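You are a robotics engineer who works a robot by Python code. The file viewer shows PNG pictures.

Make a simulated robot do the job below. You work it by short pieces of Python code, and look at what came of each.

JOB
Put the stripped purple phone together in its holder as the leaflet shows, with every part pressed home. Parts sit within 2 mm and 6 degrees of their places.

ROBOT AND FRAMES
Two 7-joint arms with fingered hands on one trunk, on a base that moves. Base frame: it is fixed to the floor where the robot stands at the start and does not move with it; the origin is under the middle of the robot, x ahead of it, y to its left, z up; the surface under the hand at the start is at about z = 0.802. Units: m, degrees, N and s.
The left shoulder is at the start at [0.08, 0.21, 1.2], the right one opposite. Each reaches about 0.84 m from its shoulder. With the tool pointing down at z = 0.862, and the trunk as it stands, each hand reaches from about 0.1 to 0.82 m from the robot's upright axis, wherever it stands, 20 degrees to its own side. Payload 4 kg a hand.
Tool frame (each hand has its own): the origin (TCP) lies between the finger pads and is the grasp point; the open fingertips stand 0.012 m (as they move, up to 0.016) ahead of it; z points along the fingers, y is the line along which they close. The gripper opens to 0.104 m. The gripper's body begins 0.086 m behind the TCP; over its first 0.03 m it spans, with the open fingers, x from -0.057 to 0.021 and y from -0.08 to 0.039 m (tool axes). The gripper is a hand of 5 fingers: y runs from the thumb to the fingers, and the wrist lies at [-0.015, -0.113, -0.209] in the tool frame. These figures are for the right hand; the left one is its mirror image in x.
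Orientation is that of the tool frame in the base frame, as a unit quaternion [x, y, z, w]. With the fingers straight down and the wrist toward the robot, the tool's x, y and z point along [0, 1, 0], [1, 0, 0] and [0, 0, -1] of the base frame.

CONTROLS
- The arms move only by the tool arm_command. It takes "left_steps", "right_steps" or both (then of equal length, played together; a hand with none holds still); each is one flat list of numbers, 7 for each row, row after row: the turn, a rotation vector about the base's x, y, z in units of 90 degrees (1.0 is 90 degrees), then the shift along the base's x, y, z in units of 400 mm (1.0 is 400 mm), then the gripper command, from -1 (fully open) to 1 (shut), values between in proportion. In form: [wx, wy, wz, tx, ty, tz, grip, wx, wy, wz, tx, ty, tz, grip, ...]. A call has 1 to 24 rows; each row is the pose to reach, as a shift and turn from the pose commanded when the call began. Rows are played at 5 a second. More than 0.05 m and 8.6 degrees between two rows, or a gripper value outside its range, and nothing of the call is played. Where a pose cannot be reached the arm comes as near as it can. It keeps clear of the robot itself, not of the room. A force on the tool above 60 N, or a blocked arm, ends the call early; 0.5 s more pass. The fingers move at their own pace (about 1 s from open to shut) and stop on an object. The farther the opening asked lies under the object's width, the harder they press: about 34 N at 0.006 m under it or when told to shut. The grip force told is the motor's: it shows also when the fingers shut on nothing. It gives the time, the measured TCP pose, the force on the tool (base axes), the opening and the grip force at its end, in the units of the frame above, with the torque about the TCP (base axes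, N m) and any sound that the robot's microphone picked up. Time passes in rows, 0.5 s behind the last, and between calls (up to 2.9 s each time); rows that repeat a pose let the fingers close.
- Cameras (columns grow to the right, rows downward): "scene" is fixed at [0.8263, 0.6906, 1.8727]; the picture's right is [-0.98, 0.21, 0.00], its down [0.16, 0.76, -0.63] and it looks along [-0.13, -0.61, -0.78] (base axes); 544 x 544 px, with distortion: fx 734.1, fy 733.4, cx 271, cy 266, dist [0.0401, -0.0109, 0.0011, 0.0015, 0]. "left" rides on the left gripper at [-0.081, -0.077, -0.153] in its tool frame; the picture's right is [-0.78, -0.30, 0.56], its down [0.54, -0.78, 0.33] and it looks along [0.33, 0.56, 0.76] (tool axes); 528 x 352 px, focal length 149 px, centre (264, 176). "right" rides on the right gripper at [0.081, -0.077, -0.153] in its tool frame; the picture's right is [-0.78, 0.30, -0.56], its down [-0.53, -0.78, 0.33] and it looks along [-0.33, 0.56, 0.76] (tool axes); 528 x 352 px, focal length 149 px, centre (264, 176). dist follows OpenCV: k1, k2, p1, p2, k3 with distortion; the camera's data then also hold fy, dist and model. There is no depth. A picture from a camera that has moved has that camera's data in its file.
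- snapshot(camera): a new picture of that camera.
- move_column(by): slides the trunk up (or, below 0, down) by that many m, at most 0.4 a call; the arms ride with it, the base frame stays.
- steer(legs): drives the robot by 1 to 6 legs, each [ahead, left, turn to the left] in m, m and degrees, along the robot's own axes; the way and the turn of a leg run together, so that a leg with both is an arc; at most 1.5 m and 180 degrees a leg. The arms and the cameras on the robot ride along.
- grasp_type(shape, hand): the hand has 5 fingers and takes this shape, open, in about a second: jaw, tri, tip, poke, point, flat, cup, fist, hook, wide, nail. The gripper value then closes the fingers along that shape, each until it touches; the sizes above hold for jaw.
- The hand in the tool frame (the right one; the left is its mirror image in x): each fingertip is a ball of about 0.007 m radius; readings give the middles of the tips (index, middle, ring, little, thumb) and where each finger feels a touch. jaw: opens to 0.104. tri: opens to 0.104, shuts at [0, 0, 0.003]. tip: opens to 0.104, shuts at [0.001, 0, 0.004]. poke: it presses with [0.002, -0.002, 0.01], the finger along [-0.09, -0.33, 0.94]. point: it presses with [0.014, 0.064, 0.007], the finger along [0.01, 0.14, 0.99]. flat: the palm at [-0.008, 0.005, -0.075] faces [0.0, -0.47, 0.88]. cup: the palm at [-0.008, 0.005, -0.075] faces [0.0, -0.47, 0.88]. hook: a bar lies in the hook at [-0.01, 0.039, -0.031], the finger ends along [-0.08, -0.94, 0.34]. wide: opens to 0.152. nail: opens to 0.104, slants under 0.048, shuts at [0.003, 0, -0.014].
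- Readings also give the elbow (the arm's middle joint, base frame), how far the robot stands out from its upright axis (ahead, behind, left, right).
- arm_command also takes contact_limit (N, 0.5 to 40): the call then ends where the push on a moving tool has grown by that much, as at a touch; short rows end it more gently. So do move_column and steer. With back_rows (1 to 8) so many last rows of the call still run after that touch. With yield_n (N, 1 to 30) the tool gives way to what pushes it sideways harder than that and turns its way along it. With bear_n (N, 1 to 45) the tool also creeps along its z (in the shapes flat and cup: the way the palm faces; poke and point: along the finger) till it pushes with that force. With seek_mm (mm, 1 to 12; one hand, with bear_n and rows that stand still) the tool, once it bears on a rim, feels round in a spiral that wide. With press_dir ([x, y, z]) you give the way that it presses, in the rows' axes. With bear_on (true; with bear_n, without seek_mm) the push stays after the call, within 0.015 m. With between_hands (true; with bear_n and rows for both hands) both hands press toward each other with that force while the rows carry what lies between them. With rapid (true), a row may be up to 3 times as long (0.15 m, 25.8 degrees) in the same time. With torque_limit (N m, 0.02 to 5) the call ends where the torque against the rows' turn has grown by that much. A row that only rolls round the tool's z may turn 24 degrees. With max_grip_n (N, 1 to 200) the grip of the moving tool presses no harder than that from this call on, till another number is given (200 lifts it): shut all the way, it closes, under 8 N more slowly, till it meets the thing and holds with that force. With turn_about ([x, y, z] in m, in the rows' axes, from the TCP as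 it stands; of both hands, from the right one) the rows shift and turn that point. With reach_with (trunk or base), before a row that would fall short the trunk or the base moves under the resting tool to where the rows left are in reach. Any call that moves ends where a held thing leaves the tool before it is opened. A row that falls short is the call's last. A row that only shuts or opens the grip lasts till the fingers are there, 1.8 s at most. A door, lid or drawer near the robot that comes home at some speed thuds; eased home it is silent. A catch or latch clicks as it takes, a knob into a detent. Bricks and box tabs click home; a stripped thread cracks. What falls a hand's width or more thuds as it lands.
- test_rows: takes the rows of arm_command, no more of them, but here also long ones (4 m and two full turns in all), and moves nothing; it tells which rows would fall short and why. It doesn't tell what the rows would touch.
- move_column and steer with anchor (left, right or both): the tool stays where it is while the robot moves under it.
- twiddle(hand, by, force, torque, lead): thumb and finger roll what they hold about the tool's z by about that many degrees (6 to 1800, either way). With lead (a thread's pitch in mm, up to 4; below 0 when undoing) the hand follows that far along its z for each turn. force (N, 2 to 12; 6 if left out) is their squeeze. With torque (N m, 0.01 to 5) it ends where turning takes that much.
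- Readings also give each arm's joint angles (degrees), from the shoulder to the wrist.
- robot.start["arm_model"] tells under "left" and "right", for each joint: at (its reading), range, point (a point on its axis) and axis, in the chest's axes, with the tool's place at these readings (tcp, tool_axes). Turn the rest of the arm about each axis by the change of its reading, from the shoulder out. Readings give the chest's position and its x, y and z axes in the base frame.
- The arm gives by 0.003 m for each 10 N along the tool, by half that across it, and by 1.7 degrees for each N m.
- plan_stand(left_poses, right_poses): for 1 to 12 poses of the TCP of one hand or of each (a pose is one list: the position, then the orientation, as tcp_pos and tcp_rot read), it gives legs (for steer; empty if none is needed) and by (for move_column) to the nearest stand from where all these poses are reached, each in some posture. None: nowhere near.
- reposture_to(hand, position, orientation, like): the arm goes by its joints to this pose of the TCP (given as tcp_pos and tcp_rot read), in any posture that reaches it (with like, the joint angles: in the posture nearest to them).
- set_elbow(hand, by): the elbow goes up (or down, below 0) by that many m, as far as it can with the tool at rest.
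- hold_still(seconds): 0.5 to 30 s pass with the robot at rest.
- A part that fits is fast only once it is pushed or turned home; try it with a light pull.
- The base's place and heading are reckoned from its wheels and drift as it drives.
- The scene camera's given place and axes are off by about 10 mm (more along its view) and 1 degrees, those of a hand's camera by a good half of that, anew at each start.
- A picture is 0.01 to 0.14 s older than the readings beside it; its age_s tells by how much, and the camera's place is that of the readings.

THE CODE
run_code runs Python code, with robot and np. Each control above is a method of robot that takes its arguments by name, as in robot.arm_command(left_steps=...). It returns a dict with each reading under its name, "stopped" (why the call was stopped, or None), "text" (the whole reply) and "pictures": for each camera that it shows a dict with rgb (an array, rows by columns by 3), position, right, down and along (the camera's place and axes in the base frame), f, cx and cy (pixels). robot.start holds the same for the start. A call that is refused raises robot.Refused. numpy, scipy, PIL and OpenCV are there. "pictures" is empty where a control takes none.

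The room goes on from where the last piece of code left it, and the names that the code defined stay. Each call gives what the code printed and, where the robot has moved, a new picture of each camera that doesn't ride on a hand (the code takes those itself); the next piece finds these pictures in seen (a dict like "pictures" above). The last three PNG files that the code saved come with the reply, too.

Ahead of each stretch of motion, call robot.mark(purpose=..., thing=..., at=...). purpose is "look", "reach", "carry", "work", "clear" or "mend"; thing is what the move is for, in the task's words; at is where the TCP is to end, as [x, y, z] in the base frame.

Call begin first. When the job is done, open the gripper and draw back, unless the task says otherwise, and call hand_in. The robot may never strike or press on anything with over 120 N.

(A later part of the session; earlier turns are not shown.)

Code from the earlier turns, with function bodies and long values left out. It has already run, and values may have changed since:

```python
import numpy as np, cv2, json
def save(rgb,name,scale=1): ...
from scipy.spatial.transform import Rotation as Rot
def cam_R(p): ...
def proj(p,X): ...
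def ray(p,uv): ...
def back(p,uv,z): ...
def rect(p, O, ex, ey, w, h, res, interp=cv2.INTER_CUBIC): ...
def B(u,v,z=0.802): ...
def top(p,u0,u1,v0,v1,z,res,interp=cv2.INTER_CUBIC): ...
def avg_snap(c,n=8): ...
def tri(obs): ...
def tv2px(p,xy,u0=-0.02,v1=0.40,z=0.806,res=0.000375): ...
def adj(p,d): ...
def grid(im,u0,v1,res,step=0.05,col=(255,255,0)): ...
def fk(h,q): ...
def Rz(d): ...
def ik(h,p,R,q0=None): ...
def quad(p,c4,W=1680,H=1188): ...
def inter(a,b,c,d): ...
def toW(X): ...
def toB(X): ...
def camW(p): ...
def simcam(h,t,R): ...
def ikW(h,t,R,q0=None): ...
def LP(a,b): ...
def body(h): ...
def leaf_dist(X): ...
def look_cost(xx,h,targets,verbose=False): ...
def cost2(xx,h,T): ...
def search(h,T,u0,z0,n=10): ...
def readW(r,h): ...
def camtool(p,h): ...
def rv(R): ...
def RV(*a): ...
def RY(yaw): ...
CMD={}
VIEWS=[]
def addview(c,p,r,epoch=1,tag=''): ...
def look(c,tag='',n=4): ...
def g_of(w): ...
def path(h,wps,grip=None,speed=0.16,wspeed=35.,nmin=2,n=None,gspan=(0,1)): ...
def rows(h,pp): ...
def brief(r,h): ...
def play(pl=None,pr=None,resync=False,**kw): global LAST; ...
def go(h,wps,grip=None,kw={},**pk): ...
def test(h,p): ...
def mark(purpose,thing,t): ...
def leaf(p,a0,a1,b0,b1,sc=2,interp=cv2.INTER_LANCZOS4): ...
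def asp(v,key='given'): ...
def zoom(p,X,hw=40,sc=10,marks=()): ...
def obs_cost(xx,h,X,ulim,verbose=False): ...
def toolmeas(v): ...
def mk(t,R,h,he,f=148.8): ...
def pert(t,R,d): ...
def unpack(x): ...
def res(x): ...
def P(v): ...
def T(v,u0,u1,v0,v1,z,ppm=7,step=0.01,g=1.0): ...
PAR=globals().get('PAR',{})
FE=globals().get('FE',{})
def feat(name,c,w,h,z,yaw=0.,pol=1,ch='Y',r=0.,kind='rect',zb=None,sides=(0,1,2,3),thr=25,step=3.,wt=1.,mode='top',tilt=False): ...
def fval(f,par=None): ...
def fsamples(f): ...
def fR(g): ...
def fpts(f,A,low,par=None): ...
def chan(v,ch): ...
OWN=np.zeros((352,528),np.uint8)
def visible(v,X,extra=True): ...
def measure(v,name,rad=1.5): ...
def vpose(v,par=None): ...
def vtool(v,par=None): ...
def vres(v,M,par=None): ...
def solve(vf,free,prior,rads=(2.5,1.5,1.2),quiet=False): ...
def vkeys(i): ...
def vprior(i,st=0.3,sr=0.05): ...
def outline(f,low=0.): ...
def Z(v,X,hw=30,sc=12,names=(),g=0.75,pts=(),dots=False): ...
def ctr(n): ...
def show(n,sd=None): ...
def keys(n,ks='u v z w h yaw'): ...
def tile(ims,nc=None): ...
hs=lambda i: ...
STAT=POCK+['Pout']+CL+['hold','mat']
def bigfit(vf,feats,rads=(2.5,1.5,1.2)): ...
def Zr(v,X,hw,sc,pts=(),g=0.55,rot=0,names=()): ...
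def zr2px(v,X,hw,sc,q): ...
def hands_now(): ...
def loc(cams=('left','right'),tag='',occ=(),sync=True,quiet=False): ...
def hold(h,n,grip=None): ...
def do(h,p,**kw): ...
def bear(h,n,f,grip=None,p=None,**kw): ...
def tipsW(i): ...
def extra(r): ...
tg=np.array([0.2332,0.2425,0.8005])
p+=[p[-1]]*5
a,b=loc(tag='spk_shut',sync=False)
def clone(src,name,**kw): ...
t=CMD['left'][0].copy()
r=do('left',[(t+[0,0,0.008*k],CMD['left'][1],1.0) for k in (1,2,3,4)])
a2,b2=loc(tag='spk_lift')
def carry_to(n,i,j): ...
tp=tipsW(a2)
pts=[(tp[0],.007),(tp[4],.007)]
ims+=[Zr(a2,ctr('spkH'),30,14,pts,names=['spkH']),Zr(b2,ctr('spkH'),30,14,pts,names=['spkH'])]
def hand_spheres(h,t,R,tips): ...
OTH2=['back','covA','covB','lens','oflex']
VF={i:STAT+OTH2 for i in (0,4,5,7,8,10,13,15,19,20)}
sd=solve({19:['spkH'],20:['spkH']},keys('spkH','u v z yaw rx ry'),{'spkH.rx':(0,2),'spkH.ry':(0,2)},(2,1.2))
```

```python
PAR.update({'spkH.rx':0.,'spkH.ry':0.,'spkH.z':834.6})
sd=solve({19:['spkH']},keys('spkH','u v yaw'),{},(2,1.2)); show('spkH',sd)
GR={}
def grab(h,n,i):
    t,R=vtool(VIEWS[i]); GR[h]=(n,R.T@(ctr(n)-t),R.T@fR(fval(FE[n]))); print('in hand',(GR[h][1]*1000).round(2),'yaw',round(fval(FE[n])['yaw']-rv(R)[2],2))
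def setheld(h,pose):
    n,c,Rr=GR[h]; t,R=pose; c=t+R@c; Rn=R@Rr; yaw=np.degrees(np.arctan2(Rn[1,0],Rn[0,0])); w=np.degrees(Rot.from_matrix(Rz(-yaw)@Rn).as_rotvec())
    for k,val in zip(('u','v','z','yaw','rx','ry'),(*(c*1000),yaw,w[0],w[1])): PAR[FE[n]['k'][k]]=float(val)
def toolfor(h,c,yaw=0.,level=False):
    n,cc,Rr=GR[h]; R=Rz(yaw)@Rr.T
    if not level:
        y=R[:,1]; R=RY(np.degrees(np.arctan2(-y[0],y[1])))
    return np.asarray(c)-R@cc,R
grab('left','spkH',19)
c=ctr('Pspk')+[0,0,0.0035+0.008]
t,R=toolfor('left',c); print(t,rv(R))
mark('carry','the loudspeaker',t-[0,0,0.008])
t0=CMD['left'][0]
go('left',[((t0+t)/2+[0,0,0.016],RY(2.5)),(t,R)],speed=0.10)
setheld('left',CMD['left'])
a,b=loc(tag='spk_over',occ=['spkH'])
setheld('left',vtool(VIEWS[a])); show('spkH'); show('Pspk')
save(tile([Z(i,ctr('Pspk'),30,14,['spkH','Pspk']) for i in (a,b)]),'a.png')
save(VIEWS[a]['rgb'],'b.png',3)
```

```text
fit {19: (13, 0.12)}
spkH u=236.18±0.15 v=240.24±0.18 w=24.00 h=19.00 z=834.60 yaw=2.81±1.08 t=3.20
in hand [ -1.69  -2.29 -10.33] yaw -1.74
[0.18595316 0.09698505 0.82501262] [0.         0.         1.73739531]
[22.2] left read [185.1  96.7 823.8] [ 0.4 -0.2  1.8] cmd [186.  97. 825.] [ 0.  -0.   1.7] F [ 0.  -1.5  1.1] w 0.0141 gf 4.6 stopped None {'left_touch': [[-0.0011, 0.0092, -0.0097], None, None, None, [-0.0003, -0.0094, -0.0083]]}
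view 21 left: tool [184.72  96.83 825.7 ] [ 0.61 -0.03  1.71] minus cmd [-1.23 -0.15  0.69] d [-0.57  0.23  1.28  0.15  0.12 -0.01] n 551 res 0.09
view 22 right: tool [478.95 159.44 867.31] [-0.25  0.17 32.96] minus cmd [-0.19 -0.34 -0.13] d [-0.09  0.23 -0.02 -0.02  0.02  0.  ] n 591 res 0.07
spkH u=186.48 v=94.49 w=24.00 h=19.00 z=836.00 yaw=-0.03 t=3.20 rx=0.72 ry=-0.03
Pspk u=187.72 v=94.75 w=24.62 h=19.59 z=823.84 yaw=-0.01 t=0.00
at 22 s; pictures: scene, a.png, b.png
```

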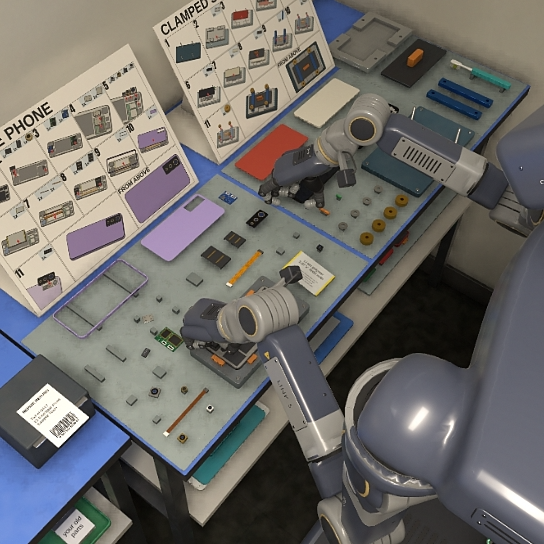

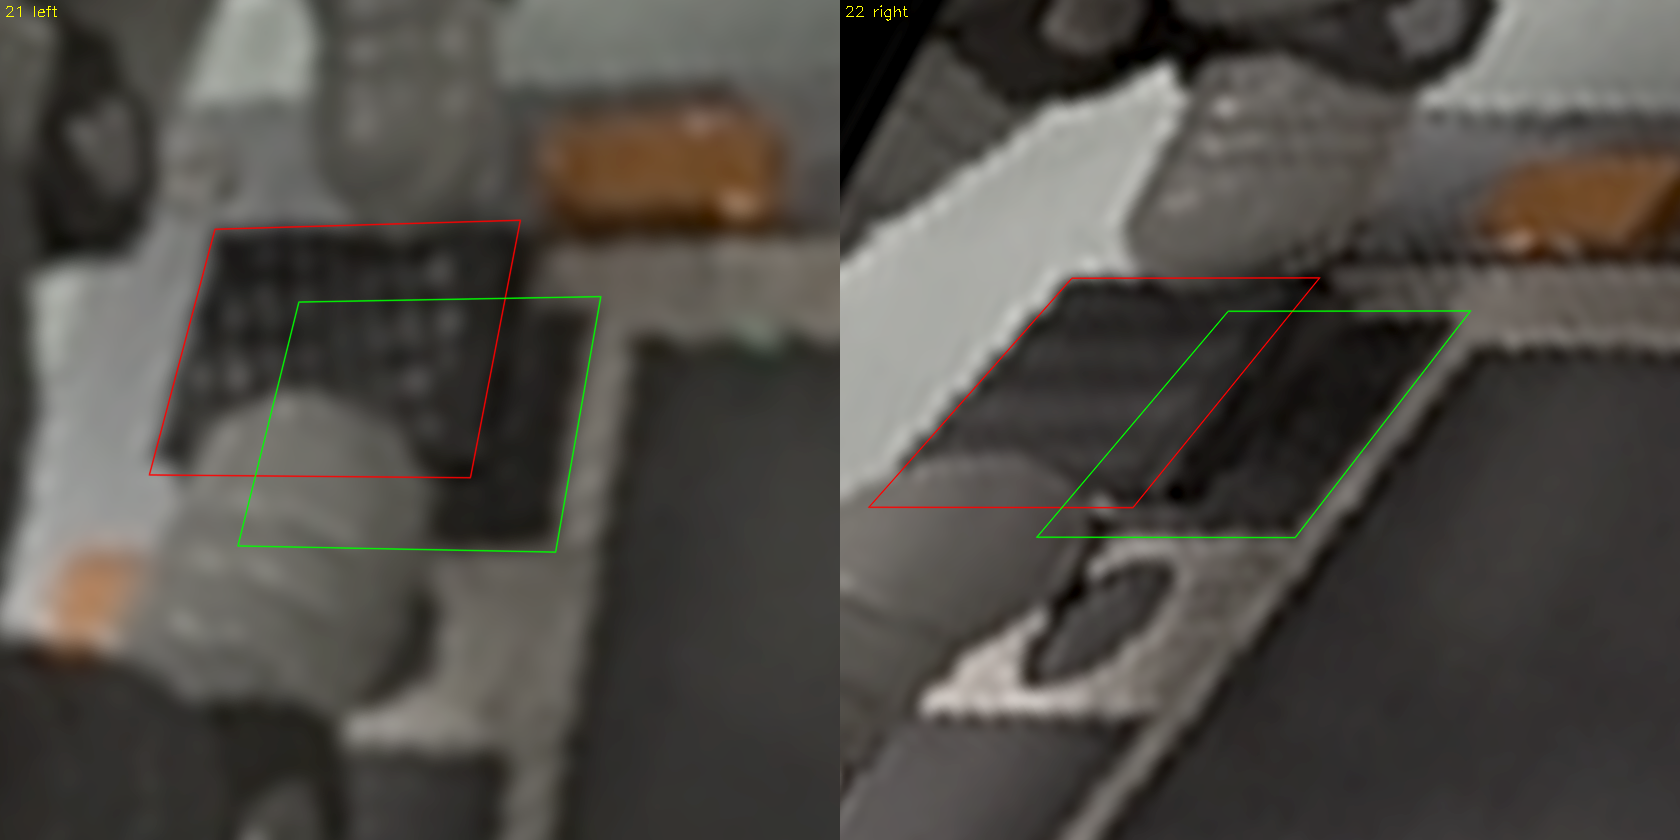

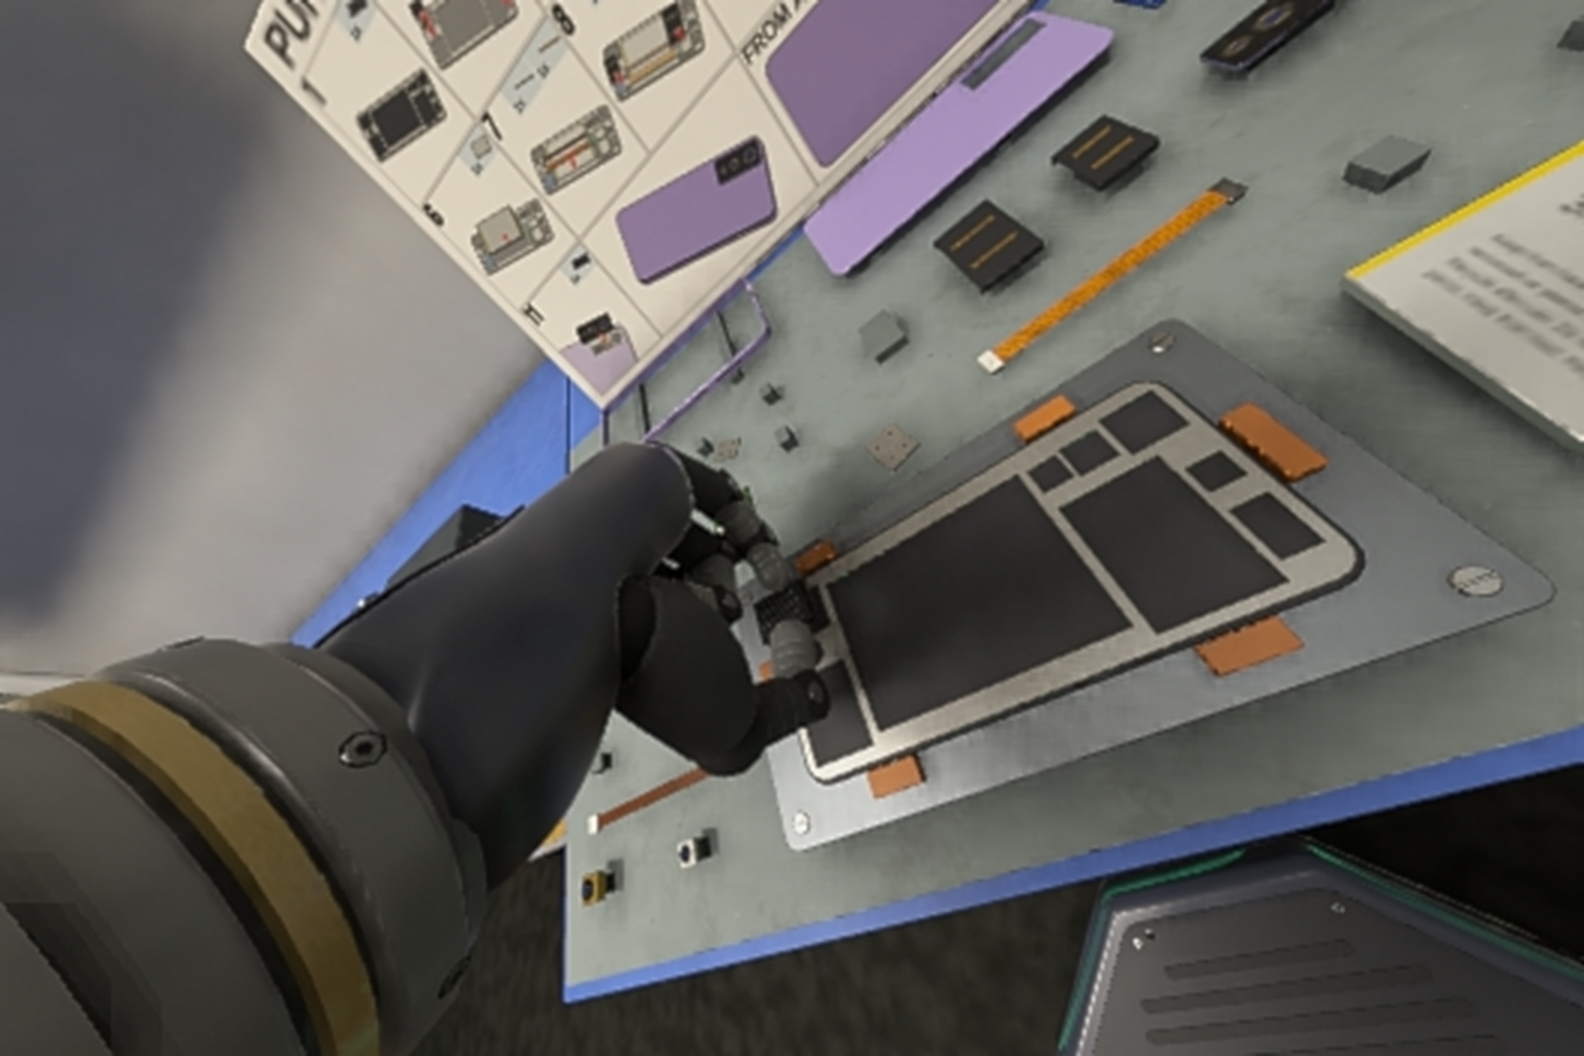

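```python
for h in ('left','right'): PAR[h+'.cx']=263.5; PAR[h+'.cy']=175.5
def vpose(v,par=None):
    par=par or PAR; d=np.array([par[f"v{v.get('pid',v['id'])}.{k}"] for k in range(6)])*[.001,.001,.001,np.pi/180,np.pi/180,np.pi/180]
    if v['cam']=='scene': return adj(v['base'],d)
    he=np.array([par[f"{v['cam']}.{k}"] for k in range(6)])*[.001,.001,.001,np.pi/180,np.pi/180,np.pi/180]
    p=mk(*pert(*v['tm'],d),v['cam'],he,par[v['cam']+'.f']); p['cx']=par[v['cam']+'.cx']; p['cy']=par[v['cam']+'.cy']; return p
def bigfit(vf,feats,rads=(1.5,1.2),intr=True):
    free=[f'{h}.{k}' for h in ('left','right') for k in range(6)]+['left.bias','right.bias','scene.bias']; prior={}
    for h in ('left','right'):
        for k in range(6): prior[f'{h}.{k}']=(0,4 if k<3 else 0.6)
        if intr:
            for k,m in (('f',148.8),('cx',263.75),('cy',175.75)): free.append(f'{h}.{k}'); prior[f'{h}.{k}']=(m,0.7)
    for c in ('left','right','scene'): prior[c+'.bias']=(0,0.1)
    for i in vf:
        if VIEWS[i]['cam']=='scene': free+=vkeys(0)
        else: free+=vkeys(i); prior.update(vprior(i,0.5,0.08))
    for n in feats:
        ks=keys(n)+(keys(n,'t') if FE[n]['mode']=='sil' else []); free+=ks
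        for k in ks: prior[k]=(PAR[k],3.)
    prior['mat.z']=(802,1.)
    sd=solve(vf,free,prior,rads)
    for h in ('left','right'): print(h,[f"{PAR[f'{h}.{k}']:.2f}±{sd.get(f'{h}.{k}',0):.2f}" for k in (0,1,2,3,4,5,'f','cx','cy','bias')])
    for v in VIEWS:
        if 'tm' in v or 'base' in v: v['pose']=vpose(v)
    return sd
VF[21]=STAT+OTH2
sd=bigfit(VF,STAT+OTH2)
for n in ['Pspk','Pbat','PcL','mat','hold']+OTH2: show(n,sd)
for i in VF: print(i,np.round([PAR[k] for k in vkeys(i)],2))
```

```text
fit {0: (756, 0.06), 4: (697, 0.07), 5: (754, 0.06), 7: (417, 0.07), 8: (649, 0.07), 10: (300, 0.06), 13: (171, 0.09), 15: (126, 0.07), 19: (188, 0.08), 20: (645, 0.07), 6: (39, 0.04), 21: (552, 0.08)}
left ['-0.28±0.62', '0.61±0.64', '-0.54±0.78', '-0.08±0.08', '0.03±0.05', '0.21±0.11', '148.52±0.23', '263.59±0.22', '175.62±0.21', '0.17±0.02']
right ['-0.54±0.75', '-4.90±0.86', '-5.72±0.95', '-0.15±0.09', '0.02±0.07', '-0.42±0.12', '148.59±0.32', '263.38±0.27', '175.78±0.20', '0.09±0.02']
Pspk u=187.72±0.57 v=94.89±0.53 w=24.63±0.12 h=19.59±0.08 z=823.85±0.70 yaw=0.10±0.11 t=0.00
Pbat u=244.22±0.55 v=72.46±0.52 w=82.57±0.13 h=58.54±0.10 z=823.85±0.70 yaw=0.10±0.11 t=0.00
PcL u=322.16±0.55 v=95.57±0.54 w=16.57±0.06 h=16.62±0.06 z=823.85±0.70 yaw=0.10±0.11 t=0.00
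mat u=252.81±0.61 v=182.60±0.55 w=515.06±0.68 h=372.15±0.54 z=801.41±0.70 yaw=0.09±0.11 t=0.00
hold u=252.63±0.56 v=72.45±0.52 w=200.01±0.43 h=107.27±0.21 z=820.41±0.74 yaw=0.10±0.11 t=0.00
back u=355.44±0.75 v=324.03±1.55 w=165.63±0.53 h=78.52±2.71 z=810.45±0.79 yaw=0.07±0.16 t=0.00
covA u=335.51±0.63 v=222.39±1.43 w=30.15±0.10 h=48.94±2.69 z=813.50±0.72 yaw=0.11±0.15 t=0.00
covB u=390.40±0.65 v=222.40±1.44 w=23.91±0.31 h=34.95±2.70 z=813.59±0.73 yaw=0.15±0.18 t=0.00
lens u=458.30±0.68 v=222.75±1.46 w=45.39±0.37 h=21.13±2.70 z=811.43±0.73 yaw=0.08±0.25 t=0.00
oflex u=353.48±3.00 v=168.06±0.59 w=90.00±3.00 h=9.05±0.03 z=805.12±0.70 yaw=2.42±0.11 t=0.00
0 [-8.26 -1.65 -0.53  0.11 -0.32 -0.18]
4 [ 0.59  0.12 -0.12 -0.01  0.01 -0.02]
5 [-0.01 -0.21 -0.04  0.02 -0.02  0.  ]
7 [ 0.52 -0.14 -0.67 -0.11 -0.01 -0.03]
8 [ 0.08  0.05  0.04 -0.02  0.01 -0.  ]
10 [-0.2  -0.52  0.04 -0.   -0.01  0.01]
13 [ 0.61  0.07 -0.03 -0.04 -0.05 -0.  ]
15 [-0.61  0.04 -0.34  0.05  0.    0.02]
19 [-0.34  0.3   0.04  0.01 -0.05  0.04]
20 [-0.14  0.07  0.09 -0.01  0.    0.01]
6 [-0.2   0.01  0.16 -0.    0.02 -0.01]
21 [-0.37  0.    0.98  0.1   0.09 -0.  ]
at 22 s; pictures: none, as the robot has not moved
```

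```python
for h in ('left','right'): PAR[h+'.cx']=263.5; PAR[h+'.cy']=175.5; PAR[h+'.f']=148.8
sd=bigfit(VF,STAT+OTH2,intr=False)
def reloc(i,names=None):
    v=VIEWS[i]; solve({i:names or v['used']},vkeys(i),vprior(i,0.5,0.08),(1.5,1.2),quiet=True)
reloc(22)
setheld('left',vtool(VIEWS[19])); solve({19:['spkH']},keys('spkH','u v yaw'),{},(2,1.2)); grab('left','spkH',19)
setheld('left',vtool(VIEWS[21])); show('spkH')
clone('spkH','tmp',sides=(1,2),thr=15)
sd=solve({21:['tmp'],22:['tmp']},keys('tmp','u v z yaw'),{},(1.5,1.2)); show('tmp',sd); show('Pspk')
```

```text
fit {0: (753, 0.06), 4: (695, 0.07), 5: (750, 0.06), 7: (416, 0.07), 8: (647, 0.07), 10: (301, 0.06), 13: (168, 0.09), 15: (125, 0.07), 19: (187, 0.08), 20: (643, 0.07), 6: (40, 0.04), 21: (552, 0.08)}
left ['-0.62±0.59', '0.44±0.58', '-0.87±0.73', '-0.14±0.05', '0.06±0.04', '0.23±0.11', '148.80±0.00', '263.50±0.00', '175.50±0.00', '0.17±0.02']
right ['-0.25±0.68', '-5.10±0.72', '-6.14±0.80', '-0.23±0.06', '-0.02±0.05', '-0.40±0.11', '148.80±0.00', '263.50±0.00', '175.50±0.00', '0.09±0.02']
fit {19: (11, 0.12)}
in hand [ -1.52  -1.53 -10.33] yaw -1.57
spkH u=186.44 v=95.13 w=24.00 h=19.00 z=835.71 yaw=0.15 t=3.20 rx=0.67 ry=-0.05
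fit {21: (0, None), 22: (0, None)}
tmp u=186.44±10.00 v=95.13±10.00 w=24.00 h=19.00 z=835.71±10.00 yaw=0.15±10.00 t=3.20 rx=0.67 ry=-0.05
Pspk u=187.89 v=95.01 w=24.63 h=19.59 z=823.97 yaw=0.07 t=0.00
at 22 s; pictures: none, as the robot has not moved
```

```python
sv=(FE['spkH']['sides'],FE['spkH']['thr'])
FE['spkH'].update(sides=(1,2),thr=15)
for i in (21,22): VIEWS[i]['hands']['left']=(*vtool(VIEWS[21]),VIEWS[21]['tips'])
sd=solve({21:['spkH'],22:['spkH']},keys('spkH','u v z yaw'),{},(1.5,1.2)); show('spkH',sd); show('Pspk')
FE['spkH'].update(sides=sv[0])
save(tile([Z(i,ctr('spkH'),22,19,['spkH','Pspk'],dots=True,g=0.55) for i in (21,22)]),'a.png')
```

```text
fit {21: (4, 0.1), 22: (9, 0.12)}
spkH u=184.54±1.60 v=95.42±0.49 w=24.00 h=19.00 z=835.26±1.08 yaw=0.12±1.00 t=3.20 rx=0.67 ry=-0.05
Pspk u=187.89 v=95.01 w=24.63 h=19.59 z=823.97 yaw=0.07 t=0.00
at 22 s; pictures: a.png
```

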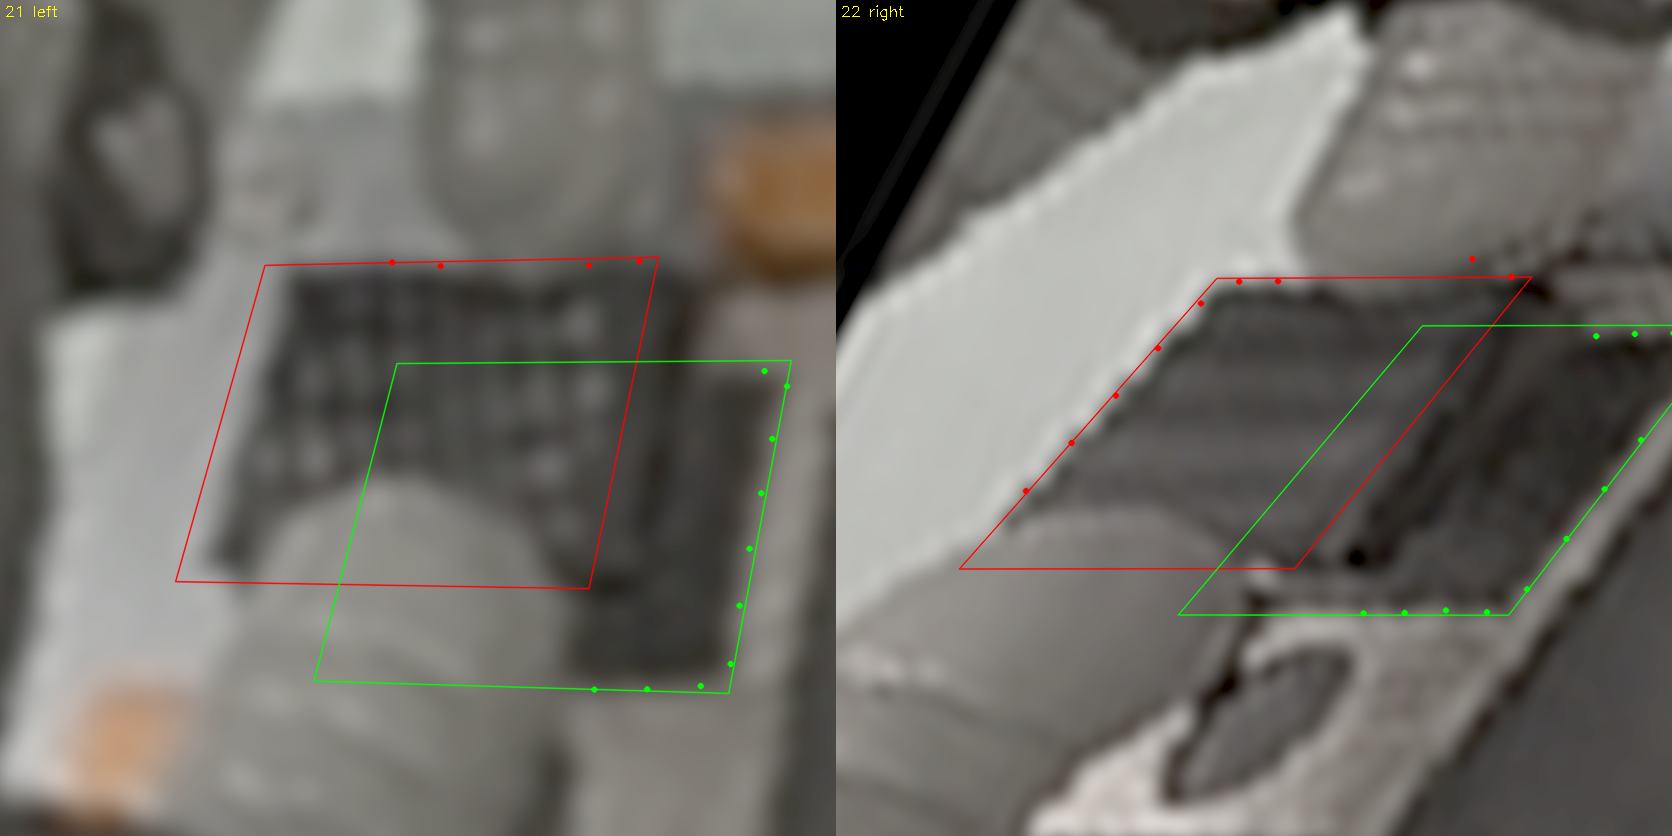

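```python
OWN[:]=0
cv2.fillPoly(OWN,[np.int32(np.array([[0,680],[230,620],[320,620],[520,490],[610,430],[690,440],[725,470],[712,530],[738,600],[735,640],[752,690],[745,785],[700,780],[620,720],[500,900],[480,1056],[0,1056]])/3)],1)
sd=solve({21:['spkH'],22:['spkH']},keys('spkH','u v z yaw'),{'spkH.z':(835.7,0.5)},(2.5,1.5,1.2)); show('spkH',sd)
grab('left','spkH',21); CMD['left']=vtool(VIEWS[21])
t,R=toolfor('left',ctr('Pspk')+[0,0,0.0035+0.002],PAR['ph.yaw']); print(t,rv(R))
mark('carry','the loudspeaker',t-[0,0,0.002])
p=path('left',[(t,R)],n=3); p+=[p[-1]]*4
r=bear('left',0,2,p=p); print(r['left_fingertips'])
setheld('left',readW(r,'left'))
a,b=loc(tag='spk_touch',occ=['spkH'],sync=False)
setheld('left',vtool(VIEWS[a])); show('spkH'); show('Pspk')
save(tile([Z(i,ctr('Pspk'),22,19,nm,g=0.55) for nm in ([],['spkH','Pspk']) for i in (a,b)],2),'a.png')
```

```text
fit {21: (11, 0.11), 22: (9, 0.12)}
spkH u=186.52±0.31 v=94.79±0.18 w=24.00 h=19.00 z=836.52±0.26 yaw=-0.87±0.89 t=3.20 rx=0.67 ry=-0.05
in hand [ -1.59  -1.86 -11.14] yaw -2.59
[0.18621258 0.09678834 0.81832751] [0.         0.         2.66000019]
[23.8] left read [186.4  96.9 816.8] [-0.5  0.1  2.8] cmd [186.2  96.8 818.3] [-0.   0.   2.7] F [ 0.  -0.3  1.9] w 0.0142 gf 5.3 stopped None {'left_mean force': [0.43, 0.34, 2.5], 'left_touch': [[-0.0017, 0.01, -0.0093], None, None, None, [0.0001, -0.0094, -0.0088]], 'right_mean force': [0.1, 0.22, -0.26]}
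[[-0.0027, 0.0141, -0.0147], [0.0085, -0.0027, -0.0575], [0.0251, -0.0065, -0.0638], [0.0372, -0.0064, -0.0687], [-0.0033, -0.0163, -0.015]]
view 23 left: tool [186.11  97.4  816.87] [-0.31  0.08  2.84] minus cmd [-0.1   0.61  0.64] d [-0.51 -0.18  0.61  0.12  0.02 -0.02] n 534 res 0.08
view 24 right: tool [478.97 159.52 867.17] [-0.28  0.15 32.95] minus cmd [ 0.03  0.09 -0.14] d [-0.09  0.15  0.05 -0.04 -0.01  0.  ] n 560 res 0.07
spkH u=187.81 v=95.69 w=24.00 h=19.00 z=828.02 yaw=0.25 t=3.20 rx=-0.20 ry=0.05
Pspk u=187.89 v=95.01 w=24.63 h=19.59 z=823.97 yaw=0.07 t=0.00
at 24 s; pictures: scene, a.png
```

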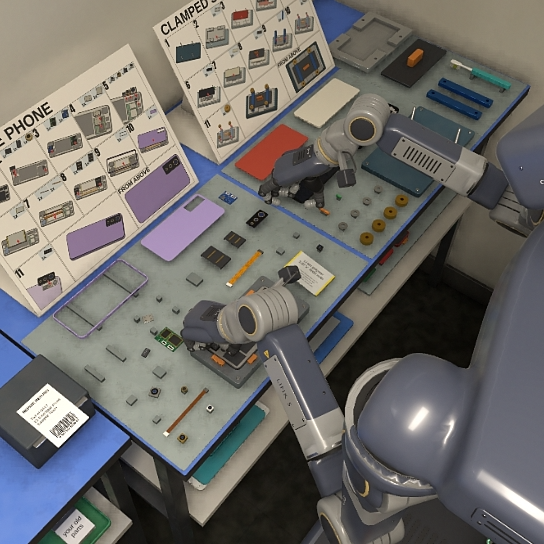

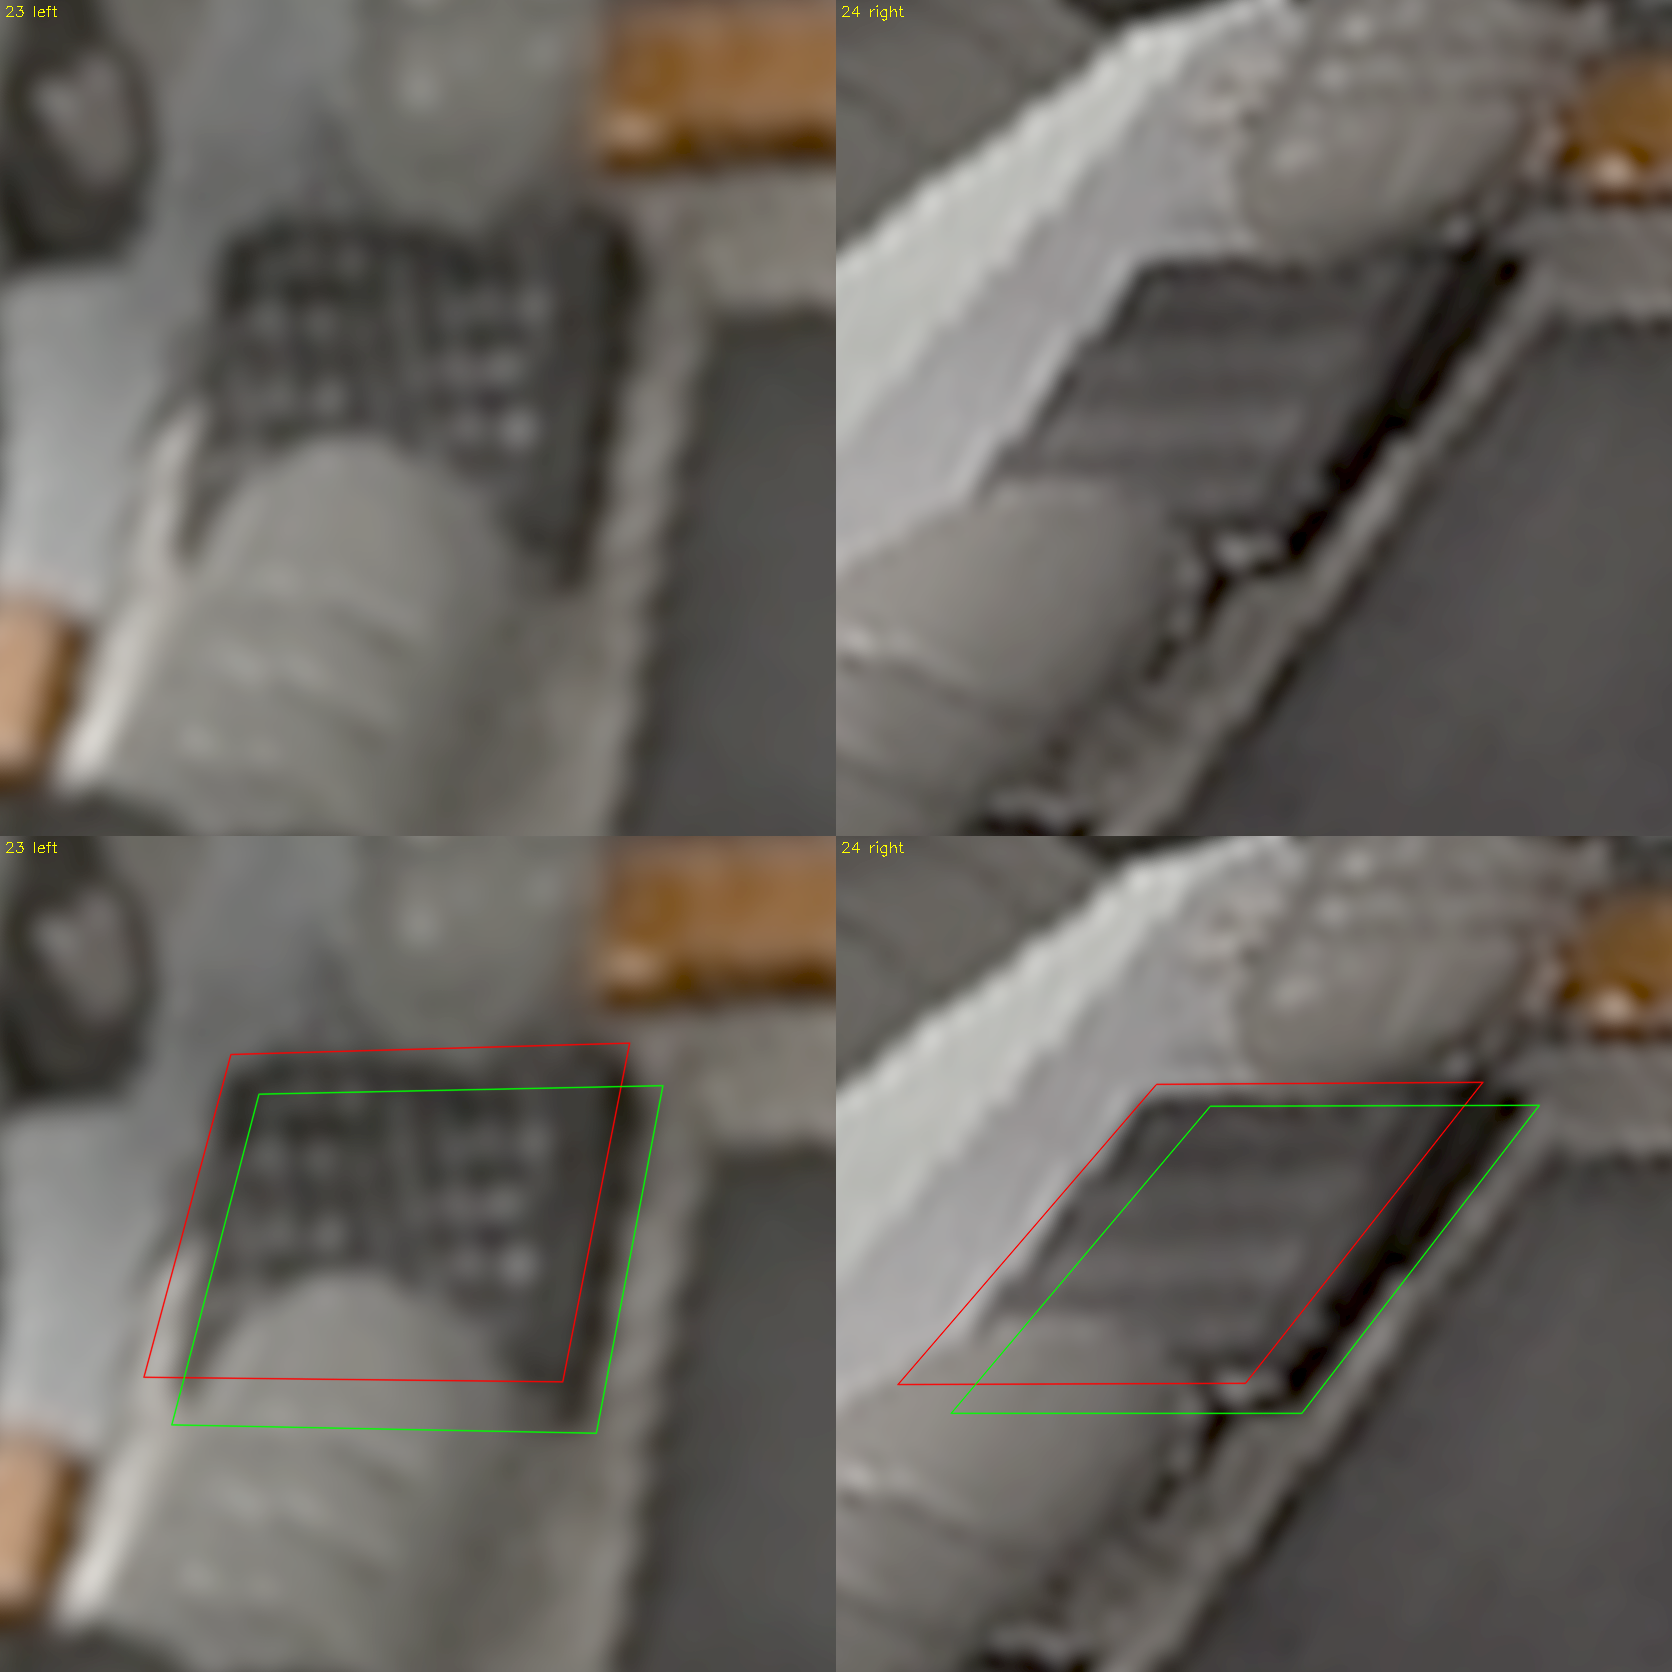

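```python
FE['spkH'].update(sides=(1,2))
sd=solve({a:['spkH'],b:['spkH']},keys('spkH','u v z yaw'),{'spkH.z':(827.8,0.5)},(1.5,1.2)); show('spkH',sd)
mark('clear','the loudspeaker',CMD['left'][0]+[0,0,0.009])
t=CMD['left'][0].copy(); R=CMD['left'][1]
p=[(t+[0,0,0.0004],R,g_of(0.025))]*2+[(t+[0,0,0.004],R,g_of(0.025)),(t+[0,0,0.010],R,g_of(0.025))]
r=do('left',p); print(r['left_fingertips'])
a,b=loc(tag='spk_rel',occ=['spkH'])
PAR.update({'spkH.rx':0.,'spkH.ry':0.,'spkH.z':827.})
sd=solve({a:['spkH'],b:['spkH']},keys('spkH','u v z yaw'),{'spkH.z':(827.,1.5)},(1.5,1.2)); show('spkH',sd); show('Pspk')
save(tile([Z(i,ctr('Pspk'),22,19,nm,g=0.55) for nm in ([],['spkH','Pspk']) for i in (a,b)],2),'a.png')
```

```text
fit {23: (8, 0.28), 24: (10, 0.16)}
spkH u=187.97±0.44 v=96.06±0.23 w=24.00 h=19.00 z=827.69±0.34 yaw=4.58±1.27 t=3.20 rx=-0.20 ry=0.05
[25.7] left read [185.4  97.9 826.7] [-0.5  0.1  2.8] cmd [186.2  96.8 826.2] [-0.   0.   2.7] F [-0.4  0.3  0. ] w 0.0249 gf 0.0 stopped None {}
[[-0.0026, 0.0202, -0.0129], [0.0089, -0.0044, -0.0509], [0.0248, -0.0057, -0.0605], [0.0371, -0.0076, -0.0668], [-0.003, -0.0208, -0.0144]]
view 25 left: tool [185.14  97.07 826.56] [-0.36  0.07  2.77] minus cmd [-1.07  0.28  0.33] d [-0.72 -0.34  0.5   0.08  0.07 -0.07] n 548 res 0.09
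view 26 right: tool [479.12 159.55 867.22] [-0.29  0.16 32.94] minus cmd [ 0.18  0.11 -0.09] d [-0.06  0.19 -0.01 -0.05 -0.   -0.02] n 593 res 0.08
fit {25: (12, 0.15), 26: (13, 0.09)}
spkH u=187.94±0.42 v=94.96±0.17 w=24.00 h=19.00 z=826.69±0.36 yaw=0.64±0.84 t=3.20
Pspk u=187.89 v=95.01 w=24.63 h=19.59 z=823.97 yaw=0.07 t=0.00
at 26 s; pictures: scene, a.png
```

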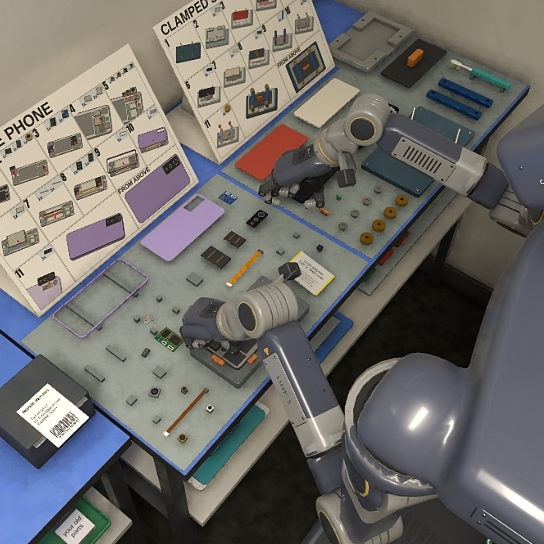

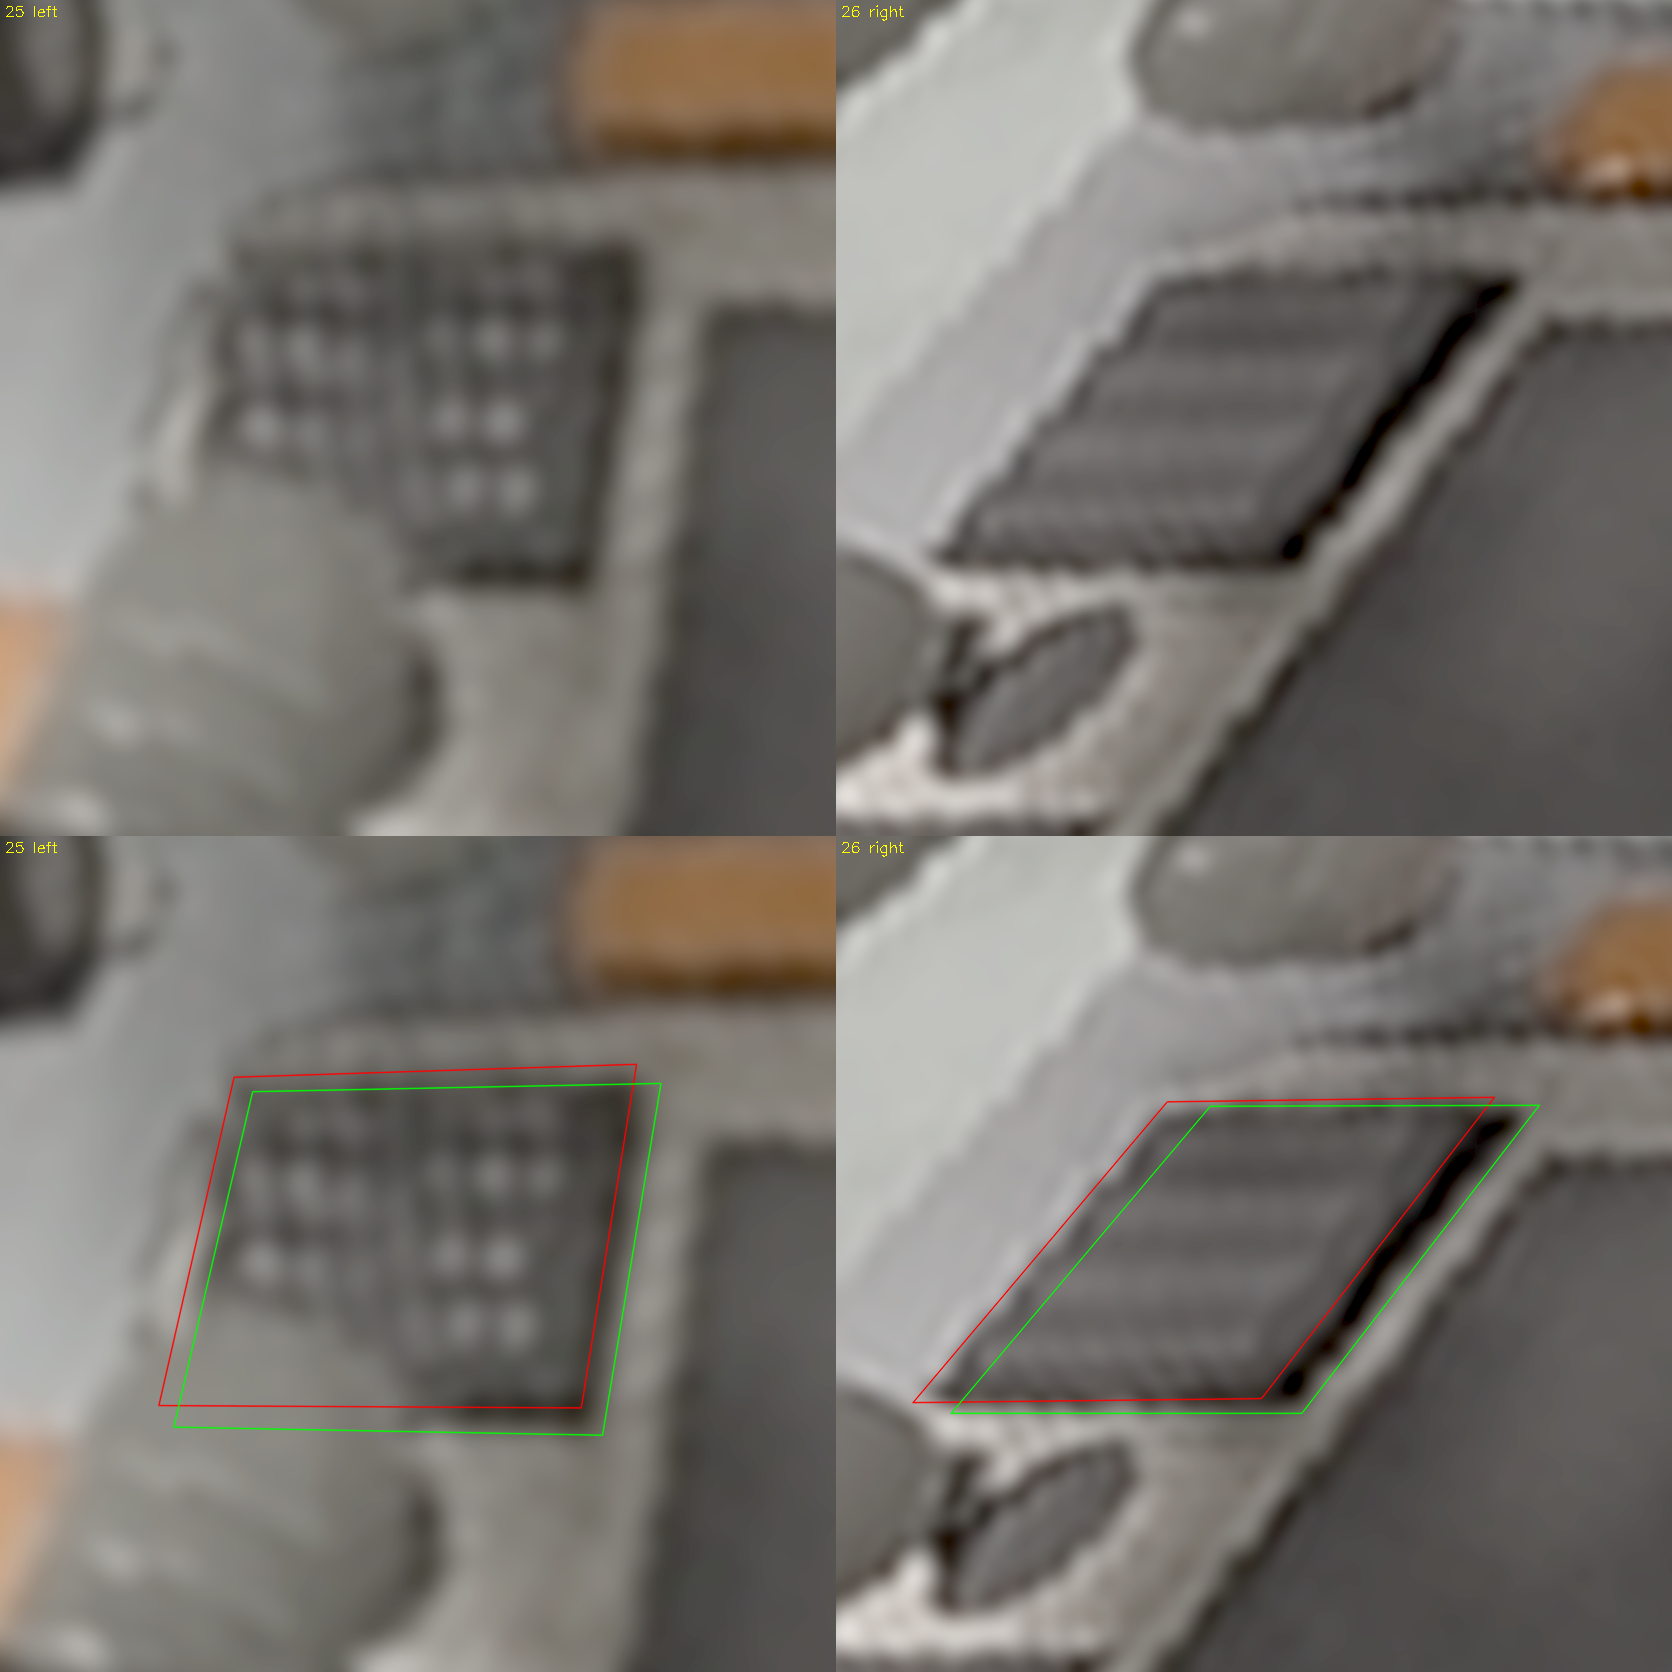

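```python
t=np.array([0.1850,0.0952,0.8235]); R=RY(2)
mark('work','the loudspeaker',t-[0,0,0.004])
p=path('left',[(t,R)],1.0,n=3); p+=[p[-1]]
r=do('left',p); print(r['left_fingertips'])
r=bear('left',6,12); extra(r); print(r['left_fingertips'])
a,b=loc(tag='spk_press',occ=['spkH'],sync=False)
sd=solve({b:['spkH']},keys('spkH','z'),{'spkH.z':(827.,1.5)},(1.5,1.2)); show('spkH',sd)
save(tile([Z(i,ctr('Pspk'),22,19,nm,g=0.55) for nm in ([],) for i in (a,b)],2),'a.png')
```

```text
[27.0] left read [186.1  95.6 822.9] [0.1 0.1 2. ] cmd [185.   95.2 823.5] [ 0. -0.  2.] F [0.2 0.5 0.2] w 0.0001 gf 0.0 stopped None {}
[[-0.0044, 0.0053, -0.013], [0.0093, -0.0038, -0.0475], [0.0257, -0.0063, -0.0562], [0.0371, -0.0081, -0.0617], [-0.0017, -0.0101, -0.0152]]
[28.6] left read [184.2  96.3 817.6] [ 0.9 -0.3  2. ] cmd [185.   95.2 823.5] [ 0. -0.  2.] F [-1.7 -0.1 13.6] w 0.0001 gf 5.2 stopped None {'left_mean force': [1.07, 0.27, 8.85], 'left_touch': [[-0.0056, 0.0017, -0.0106], None, None, None, None], 'right_mean force': [0.17, 0.09, -0.19]}
   left_mean force: [1.07, 0.27, 8.85] | left_touch: [[-0.0056, 0.0017, -0.0106], -, -, -, -] | right_mean force: [0.17, 0.09, -0.19]
[[-0.0053, 0.0031, -0.0148], [0.0095, -0.0023, -0.0569], [0.0249, -0.0063, -0.0642], [0.0377, -0.006, -0.069], [-0.0024, -0.007, -0.0162]]
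view 27 left: tool [185.25  97.09 818.05] [ 0.87 -0.27  2.  ] minus cmd [0.25 1.89 4.53] d [-0.09  0.22  0.75  0.11  0.03 -0.01] n 528 res 0.13
view 28 right: tool [478.9  158.91 867.73] [-0.31  0.15 32.92] minus cmd [-0.22 -0.64  0.5 ] d [-0.58 -0.77 -0.16 -0.07 -0.02 -0.05] n 573 res 0.08
fit {28: (2, 0.2)}
spkH u=187.94 v=94.96 w=24.00 h=19.00 z=826.01±0.83 yaw=0.64 t=3.20
at 29 s; pictures: scene, a.png
```

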